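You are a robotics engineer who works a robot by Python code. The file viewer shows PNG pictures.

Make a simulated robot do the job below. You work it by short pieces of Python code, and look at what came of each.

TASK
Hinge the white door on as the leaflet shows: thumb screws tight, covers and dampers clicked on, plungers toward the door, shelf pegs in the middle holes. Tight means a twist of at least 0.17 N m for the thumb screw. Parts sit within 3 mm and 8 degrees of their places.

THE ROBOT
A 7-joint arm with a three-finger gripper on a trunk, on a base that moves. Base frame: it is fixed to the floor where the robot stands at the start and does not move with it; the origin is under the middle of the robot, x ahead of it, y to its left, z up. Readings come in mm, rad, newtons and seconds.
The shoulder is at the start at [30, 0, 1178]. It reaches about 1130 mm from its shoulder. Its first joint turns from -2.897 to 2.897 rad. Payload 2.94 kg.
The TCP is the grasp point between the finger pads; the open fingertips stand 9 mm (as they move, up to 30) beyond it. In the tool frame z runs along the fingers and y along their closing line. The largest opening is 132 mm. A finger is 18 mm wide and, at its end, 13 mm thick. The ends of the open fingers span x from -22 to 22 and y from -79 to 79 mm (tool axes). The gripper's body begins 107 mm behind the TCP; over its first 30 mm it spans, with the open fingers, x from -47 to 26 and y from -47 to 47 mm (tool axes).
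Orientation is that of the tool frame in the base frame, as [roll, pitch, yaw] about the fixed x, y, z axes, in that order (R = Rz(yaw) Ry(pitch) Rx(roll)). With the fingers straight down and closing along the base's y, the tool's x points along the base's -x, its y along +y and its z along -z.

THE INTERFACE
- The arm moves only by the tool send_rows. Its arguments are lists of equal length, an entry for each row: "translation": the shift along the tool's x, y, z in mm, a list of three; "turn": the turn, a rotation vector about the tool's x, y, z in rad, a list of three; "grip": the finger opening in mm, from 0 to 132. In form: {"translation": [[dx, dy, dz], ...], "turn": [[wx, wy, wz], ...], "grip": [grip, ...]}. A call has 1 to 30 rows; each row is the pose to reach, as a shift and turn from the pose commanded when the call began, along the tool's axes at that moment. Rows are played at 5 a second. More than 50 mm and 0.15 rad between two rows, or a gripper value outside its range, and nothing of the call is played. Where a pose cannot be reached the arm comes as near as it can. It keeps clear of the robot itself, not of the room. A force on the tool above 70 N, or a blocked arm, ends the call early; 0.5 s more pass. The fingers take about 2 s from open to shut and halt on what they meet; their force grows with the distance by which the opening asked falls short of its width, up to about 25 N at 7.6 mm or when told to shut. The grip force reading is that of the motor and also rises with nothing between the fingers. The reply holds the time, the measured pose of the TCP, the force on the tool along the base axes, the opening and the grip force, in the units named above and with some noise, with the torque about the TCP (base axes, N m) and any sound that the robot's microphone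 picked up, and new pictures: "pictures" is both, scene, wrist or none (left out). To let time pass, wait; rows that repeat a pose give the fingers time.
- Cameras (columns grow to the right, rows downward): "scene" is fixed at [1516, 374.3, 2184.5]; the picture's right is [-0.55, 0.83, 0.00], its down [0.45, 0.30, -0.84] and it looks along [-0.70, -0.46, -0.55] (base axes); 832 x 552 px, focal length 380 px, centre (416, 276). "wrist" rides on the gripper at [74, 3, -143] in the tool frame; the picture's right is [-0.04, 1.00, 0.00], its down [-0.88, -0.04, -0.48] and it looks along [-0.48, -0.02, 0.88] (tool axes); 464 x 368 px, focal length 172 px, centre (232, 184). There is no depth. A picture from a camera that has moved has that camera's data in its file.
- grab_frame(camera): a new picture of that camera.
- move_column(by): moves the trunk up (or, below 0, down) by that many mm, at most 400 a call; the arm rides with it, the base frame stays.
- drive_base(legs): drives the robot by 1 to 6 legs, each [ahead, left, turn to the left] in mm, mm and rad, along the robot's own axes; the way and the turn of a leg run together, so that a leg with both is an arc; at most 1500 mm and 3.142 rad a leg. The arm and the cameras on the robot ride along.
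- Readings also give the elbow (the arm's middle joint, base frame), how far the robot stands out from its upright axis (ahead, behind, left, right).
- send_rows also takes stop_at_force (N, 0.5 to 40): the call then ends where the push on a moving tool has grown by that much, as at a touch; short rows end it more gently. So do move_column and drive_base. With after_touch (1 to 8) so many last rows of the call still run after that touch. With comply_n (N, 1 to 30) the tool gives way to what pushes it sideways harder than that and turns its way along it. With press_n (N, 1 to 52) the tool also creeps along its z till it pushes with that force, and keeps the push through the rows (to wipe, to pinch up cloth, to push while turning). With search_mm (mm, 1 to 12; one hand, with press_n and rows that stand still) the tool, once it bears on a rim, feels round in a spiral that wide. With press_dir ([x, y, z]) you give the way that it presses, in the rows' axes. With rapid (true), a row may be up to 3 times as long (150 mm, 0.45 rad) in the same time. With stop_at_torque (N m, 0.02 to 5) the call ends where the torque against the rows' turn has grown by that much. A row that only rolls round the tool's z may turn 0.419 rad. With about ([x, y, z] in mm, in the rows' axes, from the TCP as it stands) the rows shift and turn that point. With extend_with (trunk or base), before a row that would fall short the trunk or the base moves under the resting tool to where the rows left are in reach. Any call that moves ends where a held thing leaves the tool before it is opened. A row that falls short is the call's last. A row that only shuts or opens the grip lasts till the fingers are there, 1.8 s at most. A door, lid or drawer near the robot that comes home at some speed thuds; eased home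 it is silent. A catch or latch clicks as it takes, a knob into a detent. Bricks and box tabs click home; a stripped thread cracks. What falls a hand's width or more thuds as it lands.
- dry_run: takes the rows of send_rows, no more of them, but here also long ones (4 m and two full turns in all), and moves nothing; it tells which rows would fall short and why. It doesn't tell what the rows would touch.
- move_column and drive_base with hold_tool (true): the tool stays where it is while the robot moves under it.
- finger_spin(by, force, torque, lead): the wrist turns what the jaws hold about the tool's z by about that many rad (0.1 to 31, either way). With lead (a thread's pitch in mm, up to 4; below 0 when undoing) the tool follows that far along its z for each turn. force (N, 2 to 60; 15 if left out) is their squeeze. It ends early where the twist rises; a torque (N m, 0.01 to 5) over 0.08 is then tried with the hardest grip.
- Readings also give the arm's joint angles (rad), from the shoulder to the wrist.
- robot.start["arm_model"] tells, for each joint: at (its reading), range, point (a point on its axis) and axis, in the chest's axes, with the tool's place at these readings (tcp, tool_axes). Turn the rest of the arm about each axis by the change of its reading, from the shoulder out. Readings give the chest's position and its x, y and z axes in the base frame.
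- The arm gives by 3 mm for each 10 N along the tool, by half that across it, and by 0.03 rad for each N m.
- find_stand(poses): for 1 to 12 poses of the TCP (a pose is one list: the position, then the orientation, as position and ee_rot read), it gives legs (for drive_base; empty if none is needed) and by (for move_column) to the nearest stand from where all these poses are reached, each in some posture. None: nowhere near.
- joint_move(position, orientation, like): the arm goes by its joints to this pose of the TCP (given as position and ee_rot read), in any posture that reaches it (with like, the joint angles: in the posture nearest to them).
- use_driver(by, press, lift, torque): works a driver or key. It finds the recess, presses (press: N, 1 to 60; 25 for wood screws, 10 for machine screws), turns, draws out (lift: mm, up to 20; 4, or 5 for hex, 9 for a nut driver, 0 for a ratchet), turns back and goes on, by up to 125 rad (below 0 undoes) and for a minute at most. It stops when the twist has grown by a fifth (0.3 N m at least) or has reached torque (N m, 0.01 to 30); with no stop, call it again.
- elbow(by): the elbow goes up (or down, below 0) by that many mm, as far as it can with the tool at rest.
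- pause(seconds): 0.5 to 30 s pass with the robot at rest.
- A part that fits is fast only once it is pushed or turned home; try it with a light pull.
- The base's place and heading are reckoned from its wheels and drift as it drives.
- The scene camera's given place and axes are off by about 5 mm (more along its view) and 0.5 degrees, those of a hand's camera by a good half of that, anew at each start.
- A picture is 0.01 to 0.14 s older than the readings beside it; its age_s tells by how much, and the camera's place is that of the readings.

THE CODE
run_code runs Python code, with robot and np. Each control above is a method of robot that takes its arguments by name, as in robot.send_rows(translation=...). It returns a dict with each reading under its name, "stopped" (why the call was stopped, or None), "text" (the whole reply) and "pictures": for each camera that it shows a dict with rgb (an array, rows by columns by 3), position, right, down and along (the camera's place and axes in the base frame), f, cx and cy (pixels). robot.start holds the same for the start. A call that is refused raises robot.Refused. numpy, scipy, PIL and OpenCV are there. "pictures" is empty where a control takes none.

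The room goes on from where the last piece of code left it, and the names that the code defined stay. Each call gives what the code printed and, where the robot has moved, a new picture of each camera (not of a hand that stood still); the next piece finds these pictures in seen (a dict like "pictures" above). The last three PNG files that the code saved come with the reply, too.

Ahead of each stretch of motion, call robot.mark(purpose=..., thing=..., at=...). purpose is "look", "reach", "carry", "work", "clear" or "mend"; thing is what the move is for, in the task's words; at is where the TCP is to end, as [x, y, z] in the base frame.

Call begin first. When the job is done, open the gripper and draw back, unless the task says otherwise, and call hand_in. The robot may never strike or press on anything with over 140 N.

Request:
begin()

```text
The code runs in /workdir/runs/start0.
t: 0.0
position: [102.6, -488.0, 1157.2]
ee_rot: [3.141, -0.002, 3.141]
ft_force: [-0.3, -0.3, -0.7]
torque: [0.04, -0.01, 0.01]
grip_width: 131.9
finger_force: 0.0
joint angles: [1.428, -0.045, 0.419, 1.709, 0.0, 1.058, -1.428]
elbow: [46.8, -109.5, 1595.4]
trunk travel left (down, up): [-242.0, 298.0]
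robot x, y, heading: [0.8, 0.0, -0.002]
stands out: [270.0, 270.0, 270.0, 577.0]
chest position: [1.4, -1.8, 1177.0]
chest axes: [[1.0, 0.0, -0.001], [0.0, 1.0, 0.0021], [0.001, -0.0021, 1.0]]
at 0 s; pictures: scene, wrist
```

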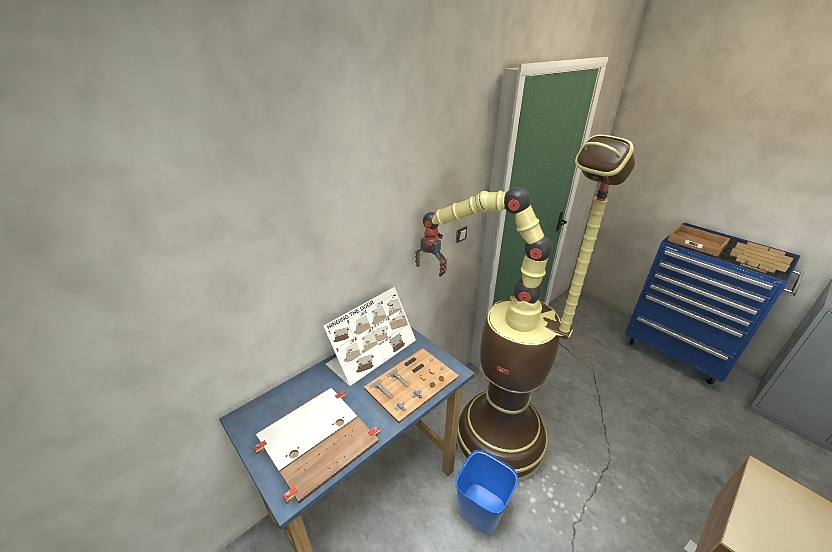

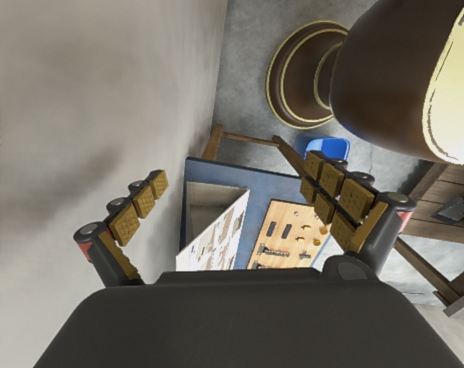

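```python
import os, json
from PIL import Image
print(os.getcwd(), os.listdir('.'))
s=robot.start
print({k:v for k,v in s.items() if k not in('pictures',)})
for k,p in s['pictures'].items():
    print(k,{a:b for a,b in p.items() if a!='rgb'})
im=Image.fromarray(s['pictures']['scene']['rgb'])
im.crop((210,270,490,540)).resize((1400,1350),Image.LANCZOS).save('a.png')
```

```text
/workdir/runs/start0 ['now.json', '.link', '.new', '.mark', '.shown', 'printed.txt', 'pics']
{'stopped': None, 'text': 't: 0.0\nposition: [102.6, -488.0, 1157.2]\nee_rot: [3.141, -0.002, 3.141]\nft_force: [-0.3, -0.3, -0.7]\ntorque: [0.04, -0.01, 0.01]\ngrip_width: 131.9\nfinger_force: 0.0\njoint angles: [1.428, -0.045, 0.419, 1.709, 0.0, 1.058, -1.428]\nelbow: [46.8, -109.5, 1595.4]\ntrunk travel left (down, up): [-242.0, 298.0]\nrobot x, y, heading: [0.8, 0.0, -0.002]\nstands out: [270.0, 270.0, 270.0, 577.0]\nchest position: [1.4, -1.8, 1177.0]\nchest axes: [[1.0, 0.0, -0.001], [0.0, 1.0, 0.0021], [0.001, -0.0021, 1.0]]', 't': 0.0, 'position': [102.6, -488.0, 1157.2], 'ee_rot': [3.141, -0.002, 3.141], 'ft_force': [-0.3, -0.3, -0.7], 'torque': [0.04, -0.01, 0.01], 'grip_width': 131.9, 'finger_force': 0.0, 'joint angles': [1.428, -0.045, 0.419, 1.709, 0.0, 1.058, -1.428], 'elbow': [46.8, -109.5, 1595.4], 'trunk travel left (down, up)': [-242.0, 298.0], 'robot x, y, heading': [0.8, 0.0, -0.002], 'stands out': [270.0, 270.0, 270.0, 577.0], 'chest position': [1.4, -1.8, 1177.0], 'chest axes': [[1.0, 0.0, -0.001], [0.0, 1.0, 0.0021], [0.001, -0.0021, 1.0]], 'arm_model': {'at': [1.42698, -0.04538, 0.41958, 1.7092, -0.00035, 1.05697, -1.42698], 'range': [[-2.86234, 2.86234], [-1.46608, 2.05949], [-0.45379, 1.65806], [0.03491, 2.56563], [-2.86234, 2.86234], [-2.00713, 2.00713], [-3.00197, 3.00197]], 'point':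 [[29.0, 2.1, -176.9], [28.9, 2.5, 1.1], [27.2, 13.0, 224.4], [44.3, -105.8, 417.6], [63.7, -240.0, 389.4], [98.9, -482.4, 252.3], [99.0, -482.6, 182.3]], 'axis': [[0.001, -0.0021, -1.0], [0.9897, 0.1434, 0.0007], [0.9897, 0.1434, 0.0007], [0.9897, 0.1434, 0.0007], [0.1254, -0.8635, -0.4885], [0.9897, 0.1435, 0.0004], [0.0009, -0.0033, -1.0]], 'slides': [False, False, False, False, False, False, False], 'tcp': [99.2, -483.3, -15.7], 'tool_axes': [[-1.0, -0.0001, -0.0009], [-0.0001, 1.0, -0.0033], [0.0009, -0.0033, -1.0]]}}
scene {'position': array([1516. ,  374.3, 2184.5]), 'right': array([-0.5536,  0.8328,  0.    ]), 'down': array([ 0.4545,  0.3021, -0.838 ]), 'along': array([-0.6978, -0.4639, -0.5457]), 'f': 380.5, 'cx': 416.0, 'cy': 276.0, 'age_s': 0.034}
wrist {'position': array([  28.9, -484.5, 1301.7]), 'right': array([4.230e-02, 9.991e-01, 3.000e-04]), 'down': array([ 0.8797, -0.0374,  0.4741]), 'along': array([ 0.4737, -0.0198, -0.8805]), 'f': 172.4, 'cx': 232.0, 'cy': 184.0, 'age_s': 0.033}
at 0 s; pictures: a.png
```

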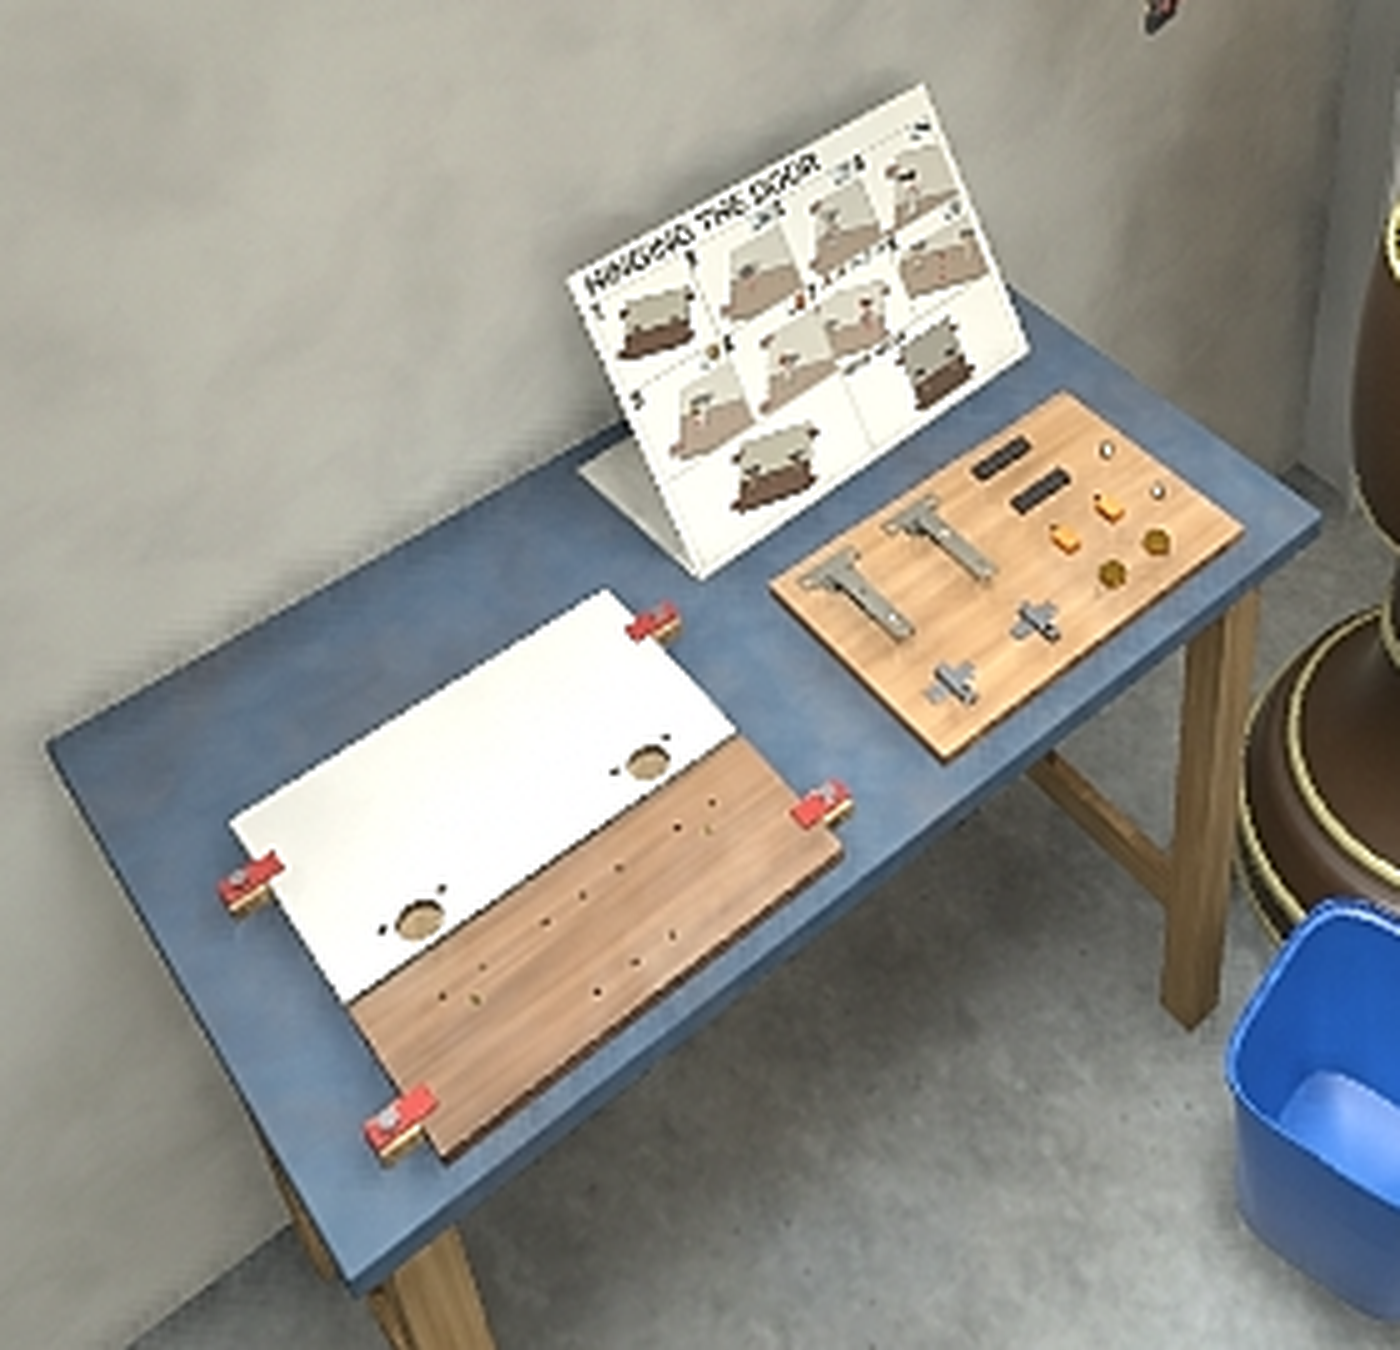

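```python
import cv2
from scipy.spatial.transform import Rotation as Ro
np.set_printoptions(precision=3,suppress=True,linewidth=160)
def avg(cam,n=8):
    ps=[robot.grab_frame(camera=cam)['pictures'][cam] for i in range(n)]
    p=dict(ps[-1]); p['rgb']=np.mean([q['rgb'].astype(float) for q in ps],0)
    for k in('position','right','down','along'): p[k]=np.mean([q[k] for q in ps],0)
    return p
def ray(p,u,v):
    d=p['along']+p['right']*(u-p['cx'])/p['f']+p['down']*(v-p['cy'])/p['f']; return d/np.linalg.norm(d)
def onz(p,u,v,z):
    d=ray(p,u,v); return p['position']+d*(z-p['position'][2])/d[2]
def proj(p,X):
    d=np.asarray(X,float)-p['position']; z=d@p['along']
    return np.stack([p['cx']+p['f']*(d@p['right'])/z,p['cy']+p['f']*(d@p['down'])/z],-1)
def tri(obs):
    A=np.zeros((3,3));b=np.zeros(3)
    for p,u,v in obs:
        d=ray(p,u,v);M=np.eye(3)-np.outer(d,d);A+=M;b+=M@p['position']
    X=np.linalg.solve(A,b); return X,[proj(p,X)-[u,v] for p,u,v in obs]
def zoom(p,box,s,name,grid=10,marks=None,gamma=1.0):
    rgb=p['rgb'] if isinstance(p,dict) else p
    x0,y0,x1,y1=box
    a=np.clip(rgb[y0:y1,x0:x1],0,255).astype(np.float32)
    a=255*(a/255)**gamma
    a=np.clip(cv2.resize(a,None,fx=s,fy=s,interpolation=cv2.INTER_CUBIC),0,255).astype(np.uint8).copy()
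    if grid:
        for x in range((x0//grid+1)*grid,x1,grid):
            X=int((x-x0)*s); cv2.line(a,(X,0),(X,8),(255,0,0),1); cv2.putText(a,str(x),(X-12,20),0,0.4,(255,0,0),1)
            for y in range((y0//grid+1)*grid,y1,grid): cv2.circle(a,(X,int((y-y0)*s)),1,(0,255,255),-1)
        for y in range((y0//grid+1)*grid,y1,grid):
            Y=int((y-y0)*s); cv2.line(a,(0,Y),(8,Y),(255,0,0),1); cv2.putText(a,str(y),(10,Y+4),0,0.4,(255,0,0),1)
    if marks is not None:
        for u,v in marks: cv2.drawMarker(a,(int(round((u-x0)*s)),int(round((v-y0)*s))),(0,255,0),cv2.MARKER_CROSS,9,1)
    Image.fromarray(a).save(name)
S0=avg('scene',16); W0=avg('wrist',12)
zoom(S0,(350,335,480,435),10,'a.png')
zoom(W0,(170,120,360,280),7,'b.png')
zoom(S0,(240,375,390,515),9,'c.png')
print(robot.grab_frame(camera='wrist')['text'])
```

```text
taken
at 0 s; pictures: a.png, b.png, c.png
```

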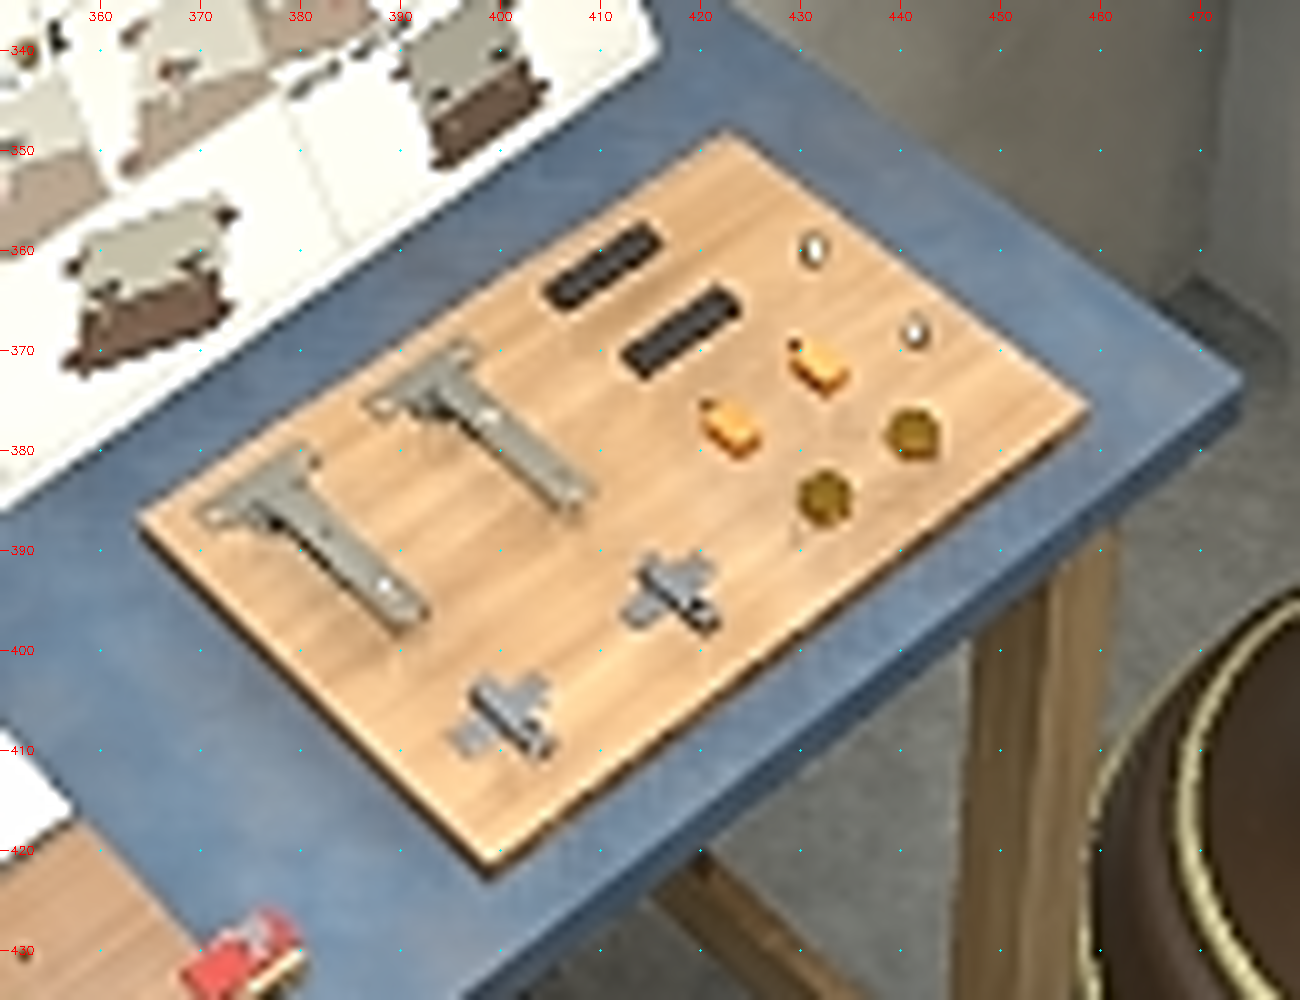

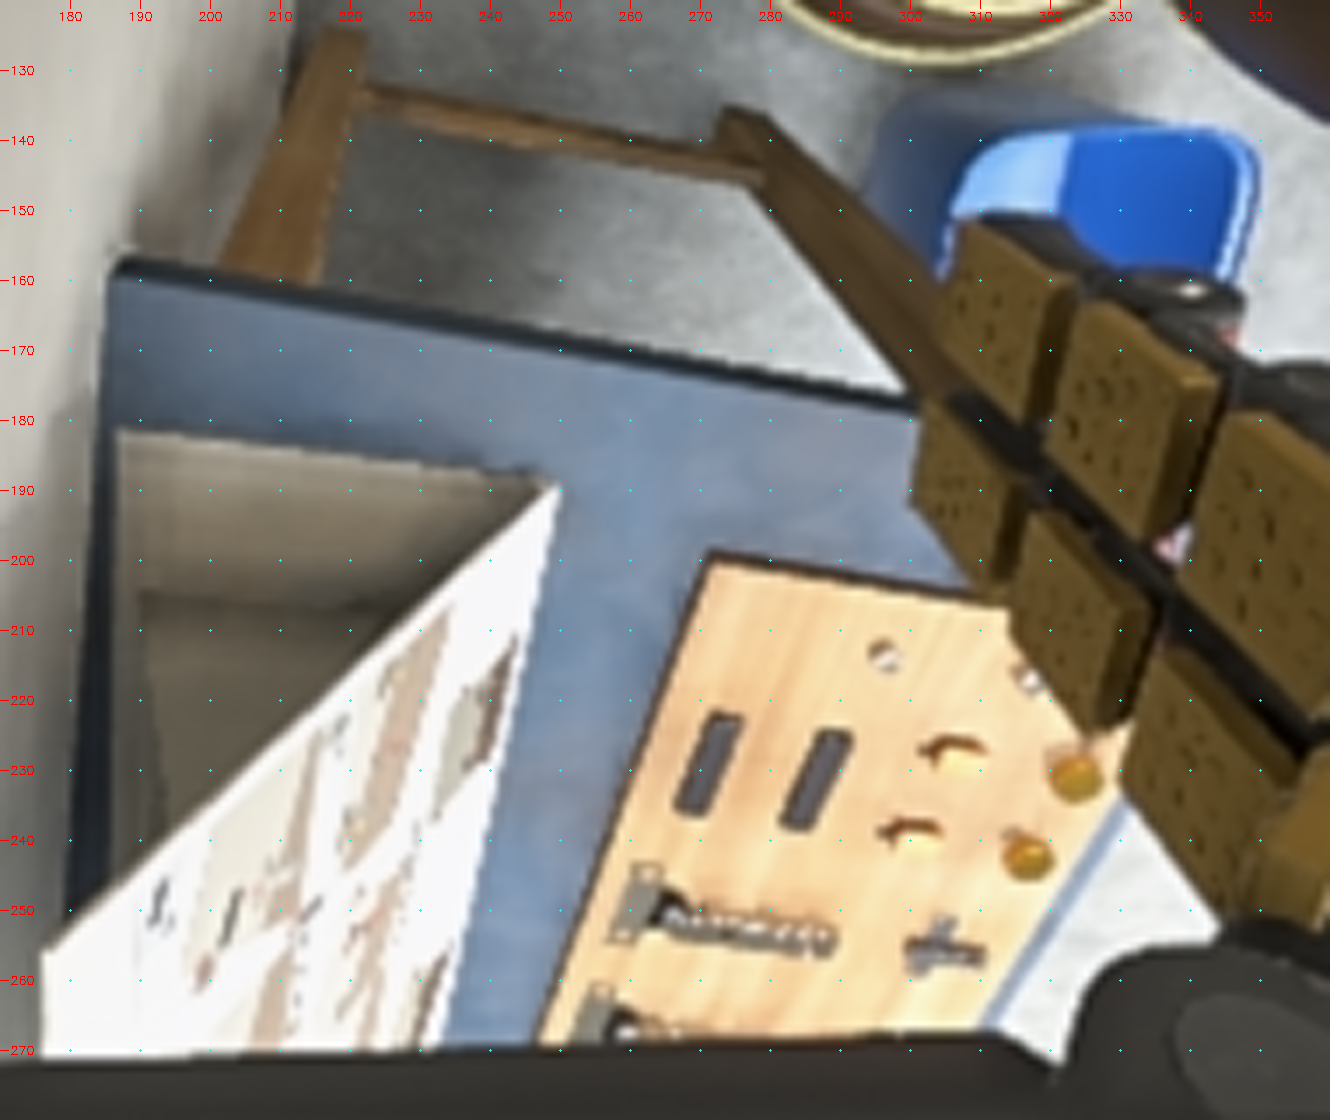

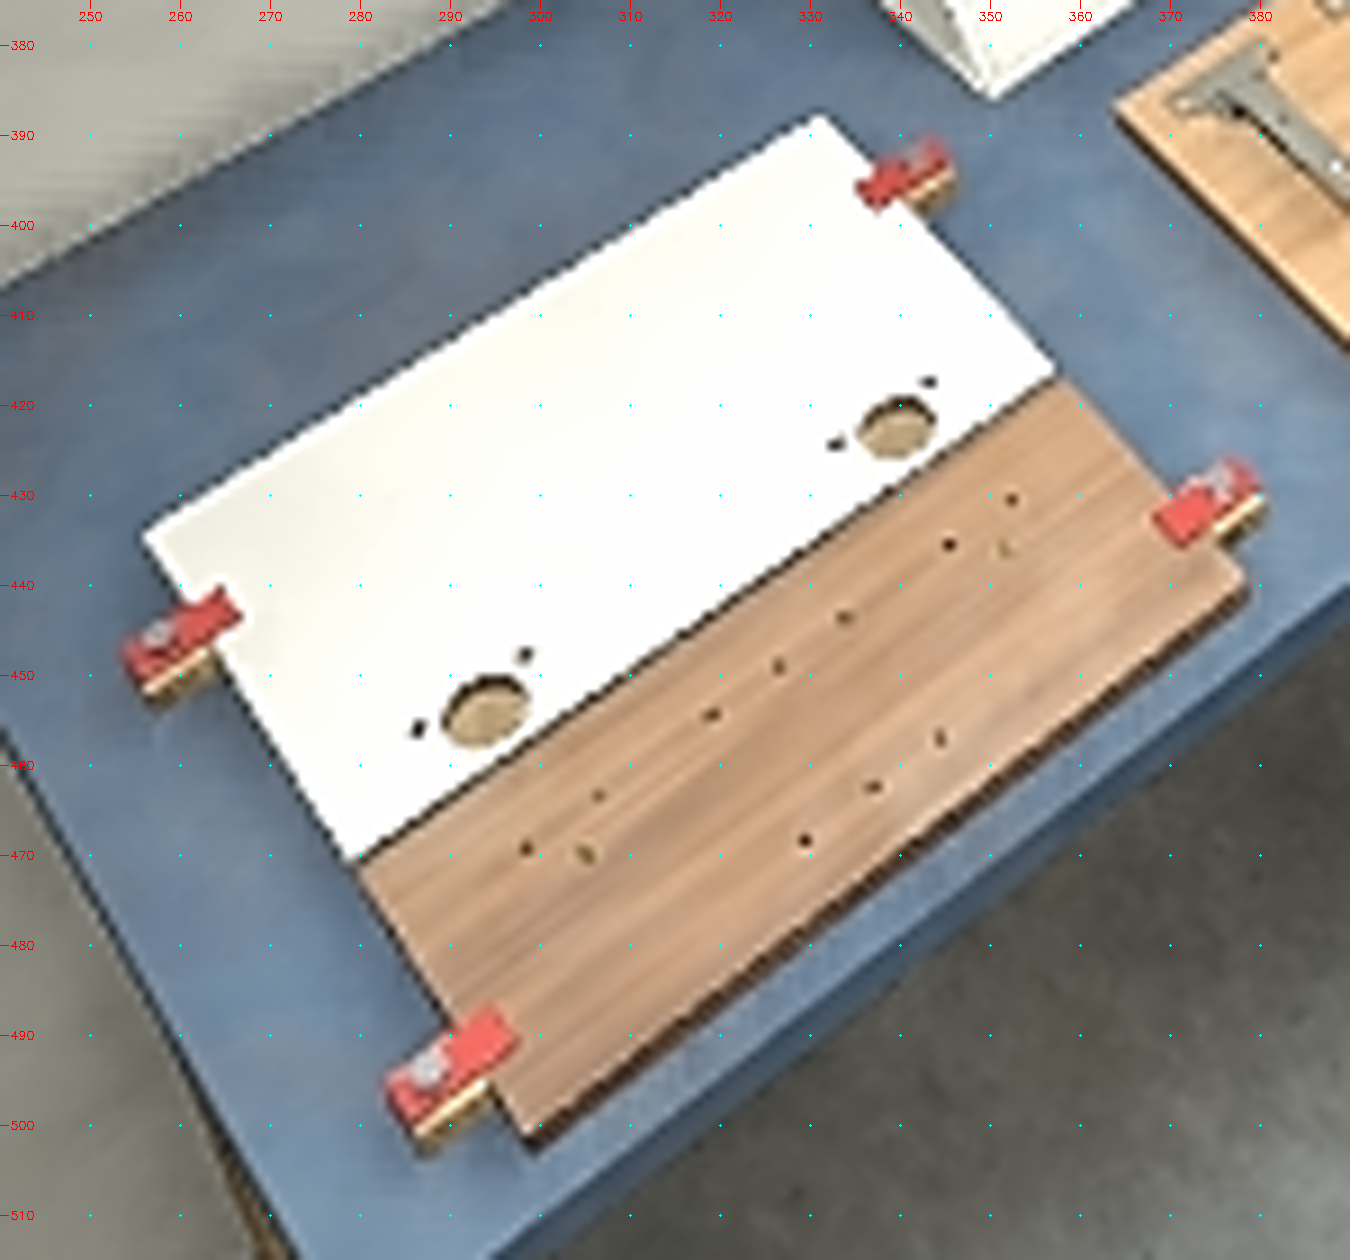

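```python
for n,a,b in [('board corner',(422.8,347.8),(271.5,200)),('peg1',(431.3,360),(296.3,213.7)),('screw1',(441.3,378.4),(323.7,231)),('screw2',(432.5,384.8),(317,242.7)),('cover1',(410.2,361.6),(271.3,229)),('cover2',(418.2,368.2),(286.6,231.3)),('leafBR',(415.9,340.3),(249.5,189)),('leafTR',(394.6,286.6),(176,256)),('plate',(417,394.5),(305,255.5))]:
    print(n,*tri([(S0,*a),(W0,*b)]))
```

```text
board corner [ 335.052 -371.655  847.461] [array([-0.282, -0.027]), array([ 0.383, -0.198])]
peg1 [ 387.867 -289.181  853.686] [array([-0.26 , -0.002]), array([ 0.334, -0.157])]
screw1 [ 463.245 -188.452  858.407] [array([-0.039,  0.017]), array([ 0.026, -0.014])]
screw2 [ 517.375 -201.624  859.506] [array([0.012, 0.019]), array([-0.039,  0.011])]
cover1 [ 451.441 -366.854  853.136] [array([-0.053,  0.006]), array([ 0.043, -0.025])]
cover2 [ 464.915 -312.644  852.348] [array([-0.105,  0.001]), array([ 0.106, -0.054])]
leafBR [ 298.308 -438.911  835.664] [array([-0.506, -0.1  ]), array([ 0.734, -0.395])]
leafTR [ 269.137 -586.45  1101.202] [array([-0.519, -0.451]), array([ 1.893, -1.182])]
plate [ 593.713 -231.118  851.744] [array([0.471, 0.087]), array([-0.527,  0.228])]
at 0 s; pictures: none, as the robot has not moved
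```

```python
for n,(u,v),z in [('tabFR',(474.3,372.8),835),('tabFL',(280.5,526.5),835),('tabBL',(219.5,419),835),('leafBL',(350,386),836),('leafBR',(415.9,340.3),836),('leafTL',(323.5,326),1101),
 ('bdA',(422.8,347.8),847),('bdB',(458.8,375.5),847),('bdC',(398.7,421.5),847),('bdD',(363.5,386.5),847),
 ('cupR',(339.6,422.5),853),('cupL',(294,454),853),('doorBR',(331,387.5),853),('doorBL',(255.7,434.5),853),('panFL',(298.8,501),853),('panFR',(378.5,439),853),
 ('insR',(351.5,436),853),('insL',(305,470),853),('hR1',(352.5,430.5),853),('hR2',(345.5,435.5),853),('hL1',(306.5,463.4),853),('hL2',(298.5,469.3),853),('mid1',(326.5,449),853),('mid2',(337,462.4),853),
 ('hinge1',(393,373.5),860),('hinge1e',(407.5,384.5),860),('hinge2',(377,385),860),('hinge2e',(391,396.7),860),('plate1',(417,394.5),853),('plate2',(400.5,406.5),853),
 ('binA',(476,449),330),('binB',(519,473),330),('binC',(500,514),330),('binD',(455,484),330),('binfloor',(488,534),0),('leg',(447,476),0)]:
    print(n,onz(S0,u,v,z))
print(onz(W0,186,160,835))
```

```text
tabFR [329.908 -87.058 835.   ]
tabFL [1268.283 -316.297  835.   ]
tabBL [1137.956 -849.453  835.   ]
leafBL [ 710.997 -517.362  836.   ]
leafBR [ 297.899 -436.135  836.   ]
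leafTL [ 684.158 -661.021 1101.   ]
bdA [ 334.136 -370.645  847.   ]
bdB [ 394.671 -134.978  847.   ]
bdC [ 745.702 -222.138  847.   ]
bdD [ 686.397 -458.097  847.   ]
cupR [ 884.783 -415.084  853.   ]
cupL [1079.114 -462.888  853.   ]
doorBR [ 773.997 -570.419  853.   ]
doorBL [1106.405 -650.851  853.   ]
panFL [1185.406 -318.508  853.   ]
panFR [ 855.847 -238.788  853.   ]
insR [ 903.919 -334.444  853.   ]
insL [1099.189 -382.235  853.   ]
hR1 [ 883.491 -347.408  853.   ]
hR2 [ 915.239 -355.397  853.   ]
hL1 [1078.883 -396.428  853.   ]
hL2 [1110.344 -403.698  853.   ]
mid1 [ 997.402 -376.336  853.   ]
mid2 [1014.422 -306.354  853.   ]
hinge1 [ 561.725 -386.559  860.   ]
hinge1e [ 577.756 -294.755  860.   ]
hinge2 [ 654.878 -405.673  860.   ]
hinge2e [ 671.786 -315.736  860.   ]
plate1 [ 595.45  -232.503  853.   ]
plate2 [ 685.929 -255.744  853.   ]
binA [358.424 -16.375 330.   ]
binB [356.718 218.955 330.   ]
binC [587.37  216.408 330.   ]
binD [581.001 -19.952 330.   ]
binfloor [546.469 175.3     0.   ]
leg [ 399.561 -151.26     0.   ]
[ 196.508 -623.13   835.   ]
at 0 s; pictures: none, as the robot has not moved
```

```python
zoom(S0,(430,420,570,552),8,'a.png')
zoom(S0,(620,360,832,552),6,'b.png',grid=20)
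zoom(W0,(240,0,464,368),3,'c.png',grid=20)
th=np.radians(-13.8); e1=np.array([np.cos(th),np.sin(th),0]); e2=np.array([-np.sin(th),np.cos(th),0]); Z=np.array([0,0,1.])
R0=np.column_stack([e2,e1,-Z]); rpy=Ro.from_matrix(R0).as_euler('xyz'); print(rpy)
P=[[388,-289,860],[451,-367,860],[1079,-463,870],[1014,-306,870],[686,-256,860],[463,-188,860]]
print(robot.find_stand(poses=[p+list(rpy) for p in P])['text'])
for z in (0,600,750,900): print(z,onz(S0,750,457,z),onz(S0,832,503,z),onz(S0,718,552,z),onz(S0,697,548,z))
```

```text
[3.142 0.    1.33 ]
legs: [[900.0, 0.0, 0.0]]
by: 0.0
0 [-722.207 1324.67     0.   ] [-639.807 1683.84     0.   ] [ -13.196 1162.5      0.   ] [  24.223 1074.795    0.   ]
600 [-107.456 1063.639  600.   ] [ -47.688 1324.158  600.   ] [406.816 946.011 600.   ] [433.958 882.395 600.   ]
750 [ 46.232 998.381 750.   ] [ 100.342 1234.238  750.   ] [511.82  891.889 750.   ] [536.392 834.295 750.   ]
900 [199.92  933.124 900.   ] [ 248.372 1144.318  900.   ] [616.823 837.766 900.   ] [638.825 786.195 900.   ]
at 0 s; pictures: scene, wrist, a.png, b.png, c.png
```

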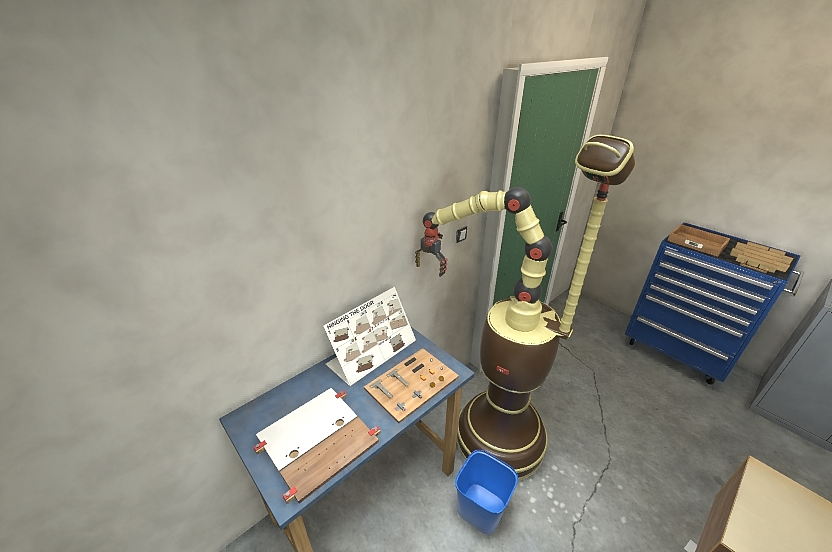

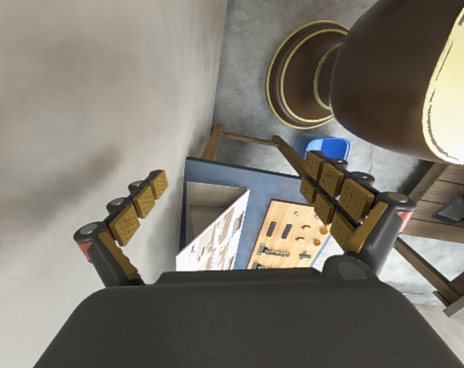

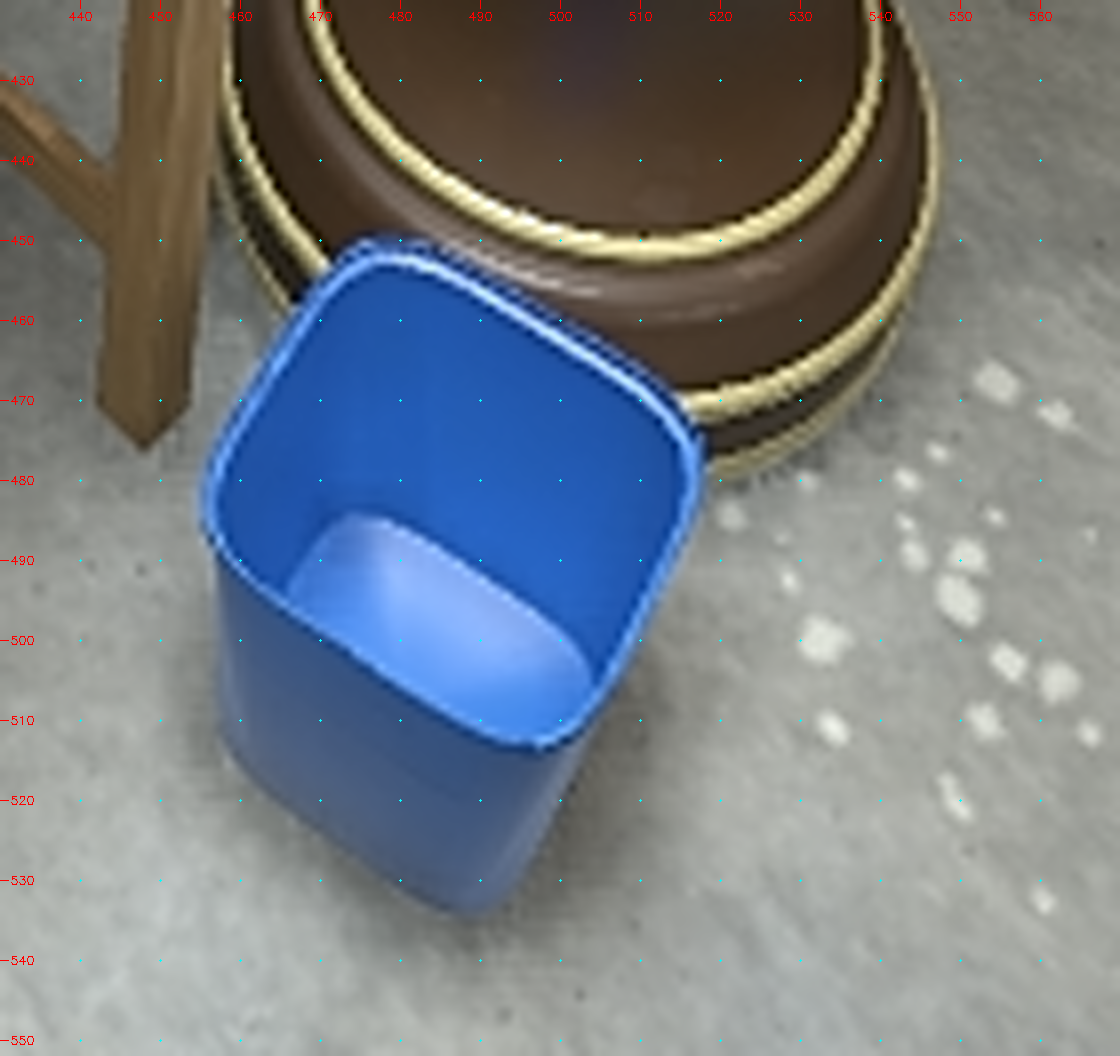

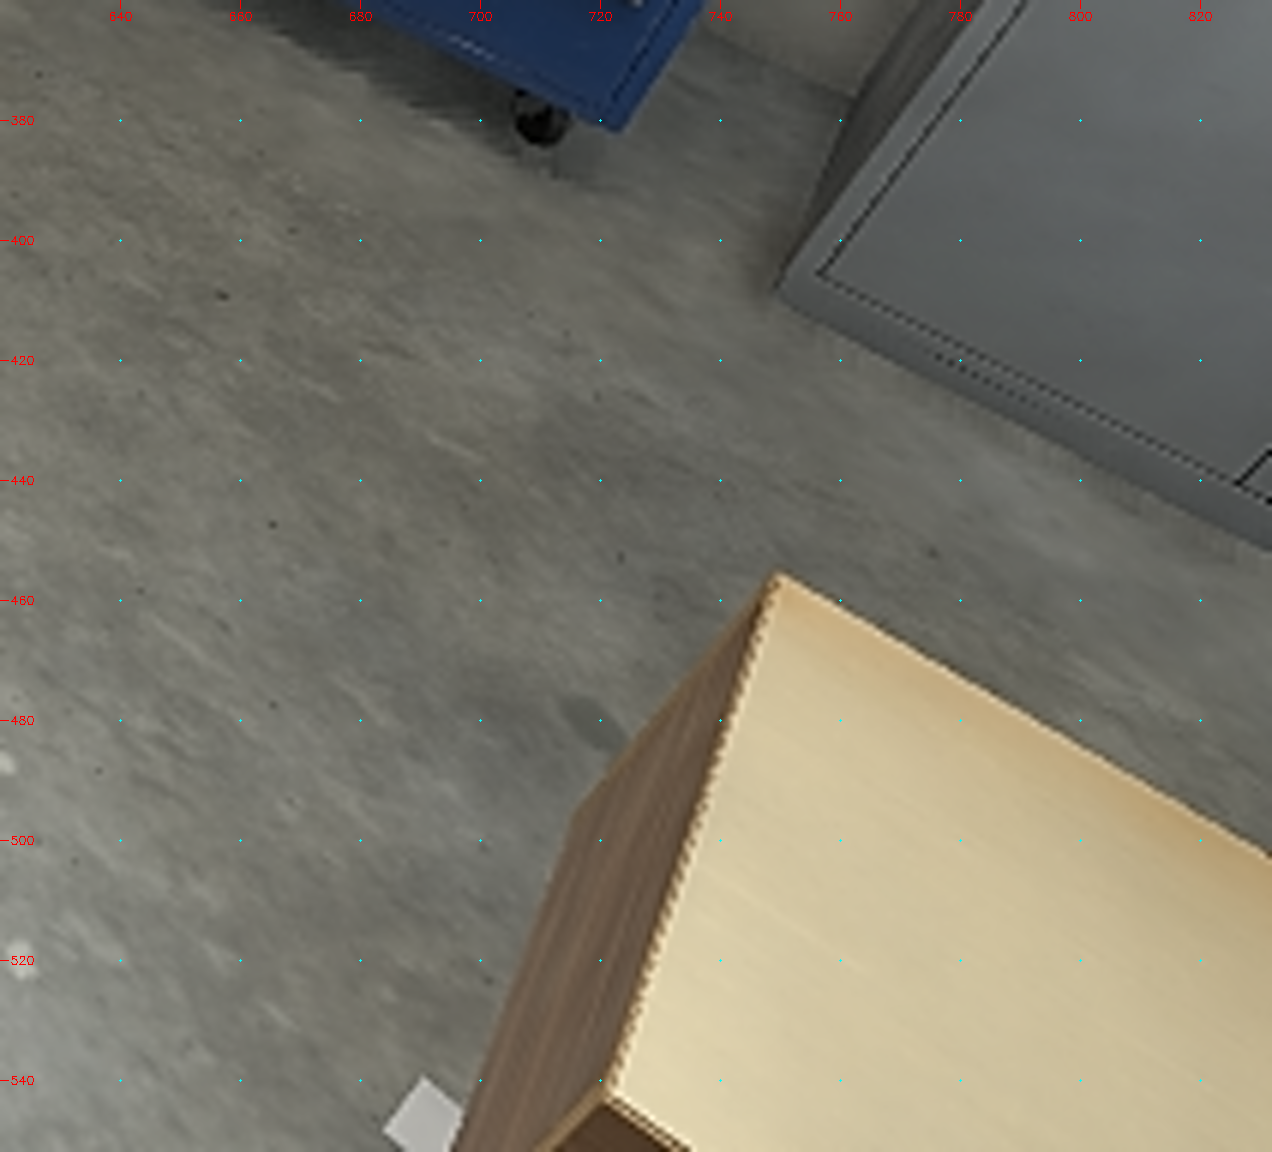

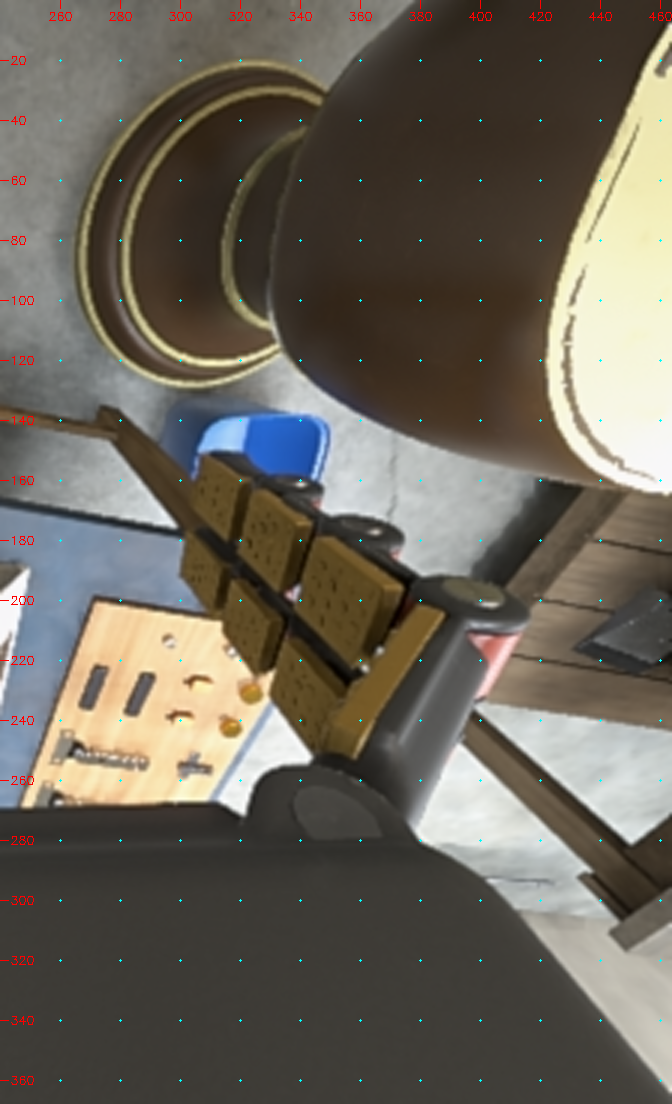

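```python
print('desk floor corner',onz(S0,715.5,495,0),onz(S0,695,552,0))
for z in (600,700,750,800,850,900): print(z,onz(S0,749.5,455.5,z),onz(S0,721.5,542,z))
print('wrist floor',[onz(W0,u,v,0) for u,v in[(420,162),(398,190),(432,162),(408,194),(395,238),(395,247),(434,292)]])
for z in (700,750,800,900): print(z,[onz(W0,u,v,z) for u,v in[(443,310),(450,318),(464,310),(464,295)]])
print('bin')
print(tri([(S0,474,451),(W0,311,142)]),tri([(S0,517,472),(W0,348,140.5)]))
for z in (300,330,360,400): print(z,[onz(S0,u,v,z)[:2] for u,v in[(497,457),(511,495),(476,503),(463,464),(500,513),(517,473)]])
print([onz(S0,u,v,0)[:2] for u,v in[(475,484.5),(490,492),(503,503),(470,524),(489,534),(459,515)]])
zoom(W0,(380,140,464,368),6,'c.png',grid=20,gamma=0.7)
```

```text
desk floor corner [-336.882 1150.956    0.   ] [  50.174 1067.17     0.   ]
600 [-114.947 1062.211  600.   ] [361.37  956.748 600.   ]
700 [ -12.016 1018.796  700.   ] [434.241 919.989 700.   ]
750 [ 39.45  997.089 750.   ] [470.676 901.609 750.   ]
800 [ 90.916 975.381 800.   ] [507.111 883.229 800.   ]
850 [142.381 953.674 850.   ] [543.546 864.85  850.   ]
900 [193.847 931.966 900.   ] [579.981 846.47  900.   ]
wrist floor [array([ 592.893, 1002.36 ,    0.   ]), array([850.339, 933.545,   0.   ]), array([ 596.979, 1098.628,    0.   ]), array([ 895.857, 1039.011,    0.   ]), array([1432.929, 1139.894,    0.   ]), array([1566.639, 1193.167,    0.   ]), array([2427.058, 2032.097,    0.   ])]
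700 [array([1346.342,  841.123,  700.   ]), array([1453.053,  943.825,  700.   ]), array([1352.243,  978.447,  700.   ]), array([1177.166,  876.874,  700.   ])]
750 [array([1236.866,  730.967,  750.   ]), array([1334.709,  825.135,  750.   ]), array([1242.276,  856.879,  750.   ]), array([1081.748,  763.747,  750.   ])]
800 [array([1127.389,  620.81 ,  800.   ]), array([1216.365,  706.444,  800.   ]), array([1132.309,  735.311,  800.   ]), array([986.329, 650.62 , 800.   ])]
900 [array([908.436, 400.497, 900.   ]), array([979.677, 469.062, 900.   ]), array([912.375, 492.176, 900.   ]), array([795.492, 424.365, 900.   ])]
bin
(array([325.399, -26.778, 262.09 ]), [array([ 1.877, -0.272]), array([-1.668,  0.963])]) (array([318.442, 202.199, 266.083]), [array([-0.242,  0.099]), array([ 0.222, -0.117])])
300 [array([319.742,  89.11 ]), array([462.996, 223.804]), array([589.736,  99.727]), array([452.507, -41.515]), array([568.293, 212.122]), array([343.562, 208.021])]
330 [array([338.786,  93.65 ]), array([479.759, 226.2  ]), array([604.481, 104.098]), array([469.438, -34.895]), array([583.38 , 214.703]), array([362.227, 210.668])]
360 [array([357.829,  98.19 ]), array([496.522, 228.596]), array([619.227, 108.469]), array([486.368, -28.276]), array([598.467, 217.285]), array([380.891, 213.315])]
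400 [array([383.221, 104.244]), array([518.873, 231.79 ]), array([638.888, 114.297]), array([508.941, -19.45 ]), array([618.583, 220.728]), array([405.777, 216.844])]
[array([353.871,   6.424]), array([345.15 ,  95.323]), array([360.212, 179.475]), array([555.411,  76.582]), array([543.616, 179.592]), array([548.356,   7.46 ])]
at 0 s; pictures: c.png
```

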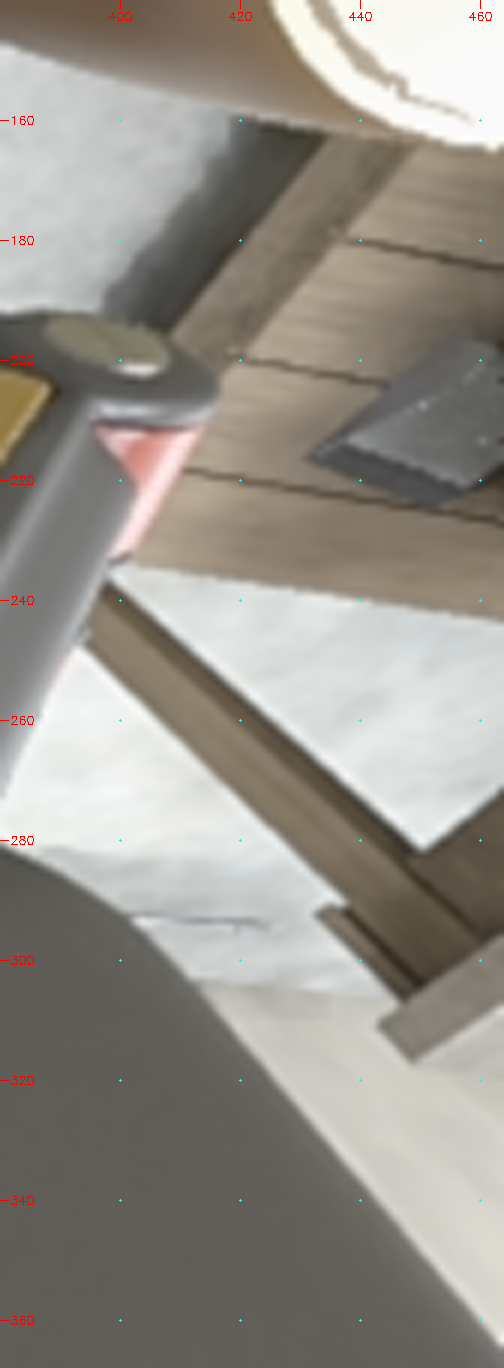

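```python
robot.mark(purpose='reach',thing='mounting plate',at=[153,62,1157])
r=robot.drive_base(legs=[[50,550,0]]); print(r['text'])
W1=avg('wrist',8)
zoom(W1,(0,0,464,368),3,'a.png',grid=20)
```

```text
t: 3.3
position: [156.2, 44.1, 1156.8]
ee_rot: [3.14, -0.002, -3.124]
ft_force: [-0.9, -0.2, -0.5]
torque: [0.05, 0.02, 0.0]
grip_width: 131.9
finger_force: 0.0
joint angles: [1.428, -0.042, 0.419, 1.705, -0.002, 1.058, -1.426]
elbow: [94.1, 422.6, 1592.1]
trunk travel left (down, up): [-242.0, 298.0]
robot x, y, heading: [48.0, 533.8, 0.016]
stands out: [270.0, 276.0, 270.0, 579.0]
chest position: [49.5, 529.5, 1176.7]
chest axes: [[0.9999, 0.0158, -0.0008], [-0.0158, 0.9999, 0.0031], [0.0009, -0.0031, 1.0]]
at 3 s; pictures: scene, wrist, a.png
```

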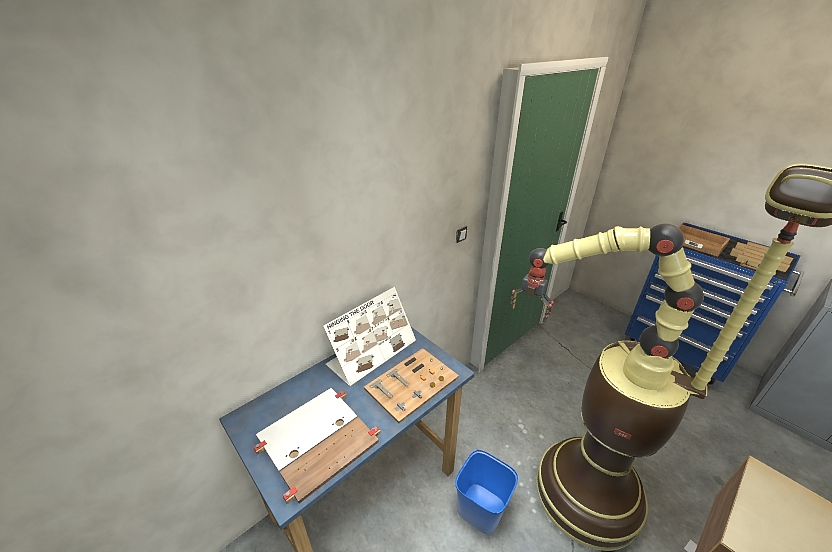

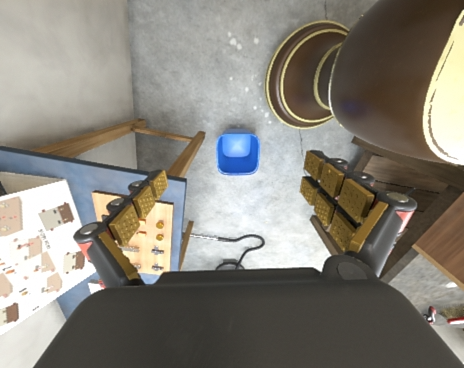

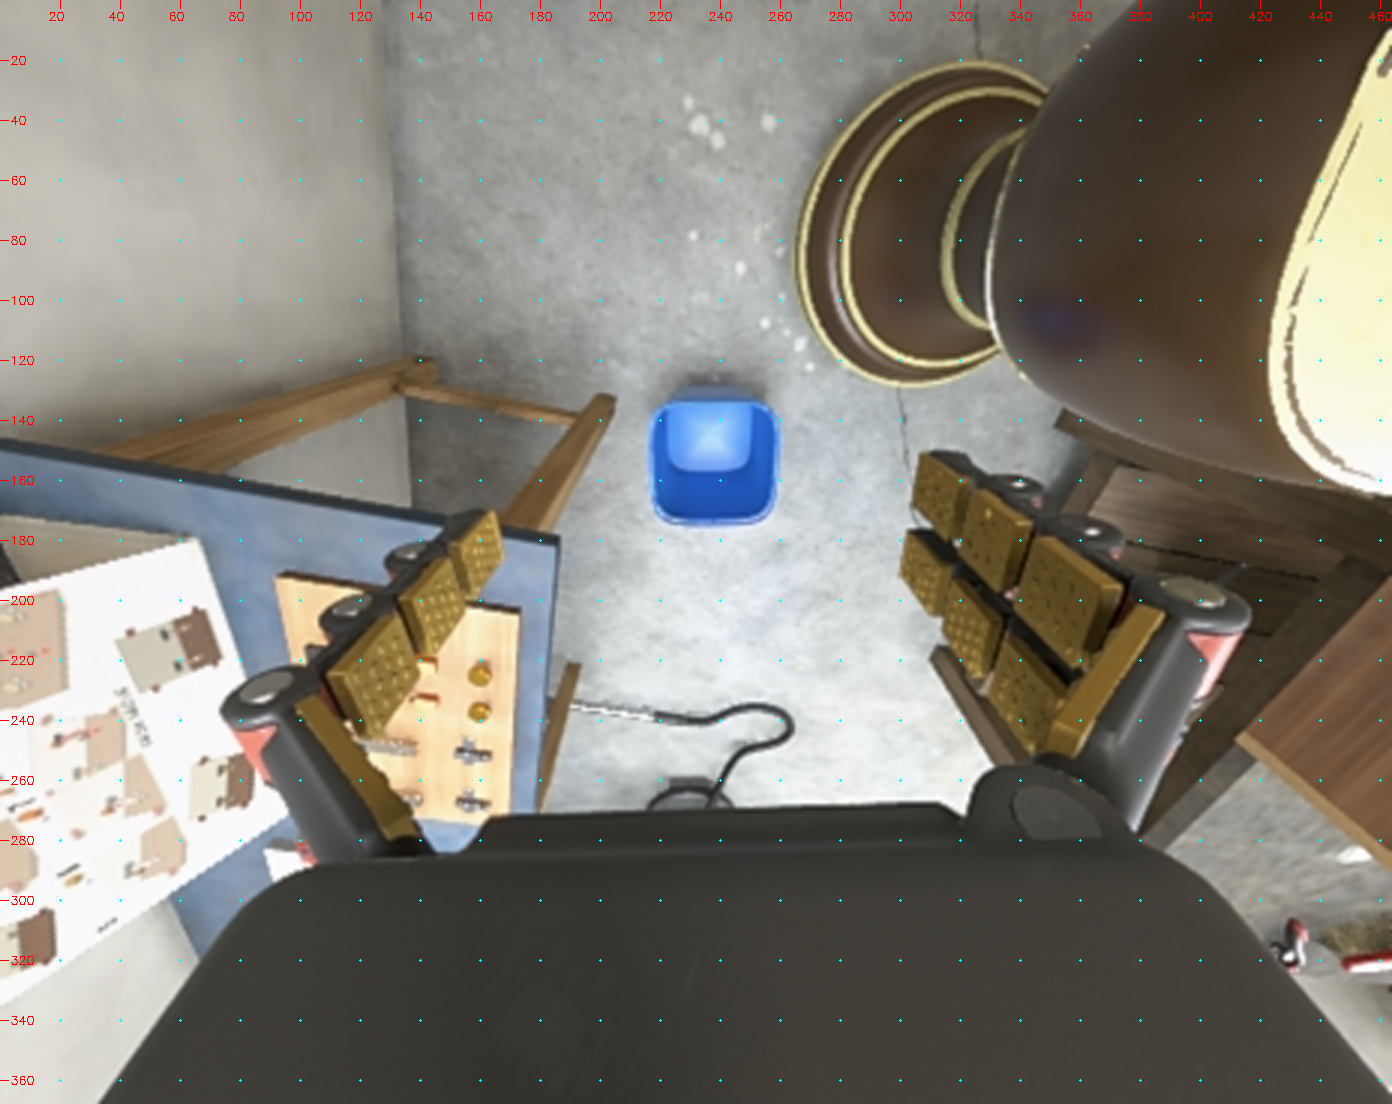

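```python
print('legs',[onz(W1,u,v,0) for u,v in[(352,142),(355,136),(310,219),(314,215)]])
print('hose',[onz(W1,u,v,0) for u,v in[(192,235),(220,239),(252,235),(264,242)]])
print('bin',[onz(W1,u,v,310) for u,v in[(260,150),(216,150),(238,175),(238,133)]])
for z in (700,750,800,850,900): print(z,[onz(W1,u,v,z)[:2] for u,v in[(384,283),(412,246),(464,192),(464,288),(380,277),(440,192),(464,170)]],onz(W0,450,318,z)[:2],onz(S0,715.5,495,z)[:2],onz(S0,684,548,z)[:2],onz(S0,690,540,z)[:2])
zoom(W1,(300,110,464,368),5,'c.png',grid=20,gamma=0.6)
```

```text
legs [array([448.467, 948.392,   0.   ]), array([403.768, 957.179,   0.   ]), array([1187.965,  769.104,    0.   ]), array([1140.366,  798.042,    0.   ])]
hose [array([1361.61, -394.18,    0.  ]), array([1425.865, -112.703,    0.   ]), array([1379.747,  216.549,    0.   ]), array([1482.568,  344.83 ,    0.   ])]
bin [array([394.015, 204.319, 310.   ]), array([386.687, -54.995, 310.   ]), array([553.188,  72.836, 310.   ]), array([292.154,  75.707, 310.   ])]
700 [array([1077.006,  892.156]), array([778.389, 913.004]), array([470.935, 979.964]), array([1140.598, 1382.842]), array([1020.499,  848.165]), array([468.111, 882.123]), array([371.844, 920.349])] [1453.053  943.825] [256.855 902.085] [526.775 813.431] [487.228 829.226]
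750 [array([994.219, 821.586]), array([720.496, 840.697]), array([438.672, 902.075]), array([1052.511, 1271.368]), array([942.423, 781.262]), array([436.082, 812.389]), array([347.84 , 847.429])] [1334.709  825.135] [299.265 884.308] [560.093 798.64 ] [521.879 813.903]
800 [array([911.433, 751.016]), array([662.602, 768.389]), array([406.408, 824.185]), array([ 964.423, 1159.894]), array([864.347, 714.36 ]), array([404.054, 742.656]), array([323.837, 774.509])] [1216.365  706.444] [341.674 866.532] [593.412 783.85 ] [556.529 798.581]
850 [array([828.647, 680.446]), array([604.709, 696.081]), array([374.144, 746.295]), array([ 876.336, 1048.42 ]), array([786.271, 647.457]), array([372.026, 672.923]), array([299.834, 701.589])] [1098.021  587.753] [384.084 848.755] [626.73  769.059] [591.18  783.258]
900 [array([745.86 , 609.877]), array([546.816, 623.773]), array([341.881, 668.406]), array([788.248, 936.946]), array([708.195, 580.554]), array([339.998, 603.189]), array([275.83 , 628.669])] [979.677 469.062] [426.494 830.979] [660.049 754.269] [625.83  767.936]
at 3 s; pictures: c.png
```

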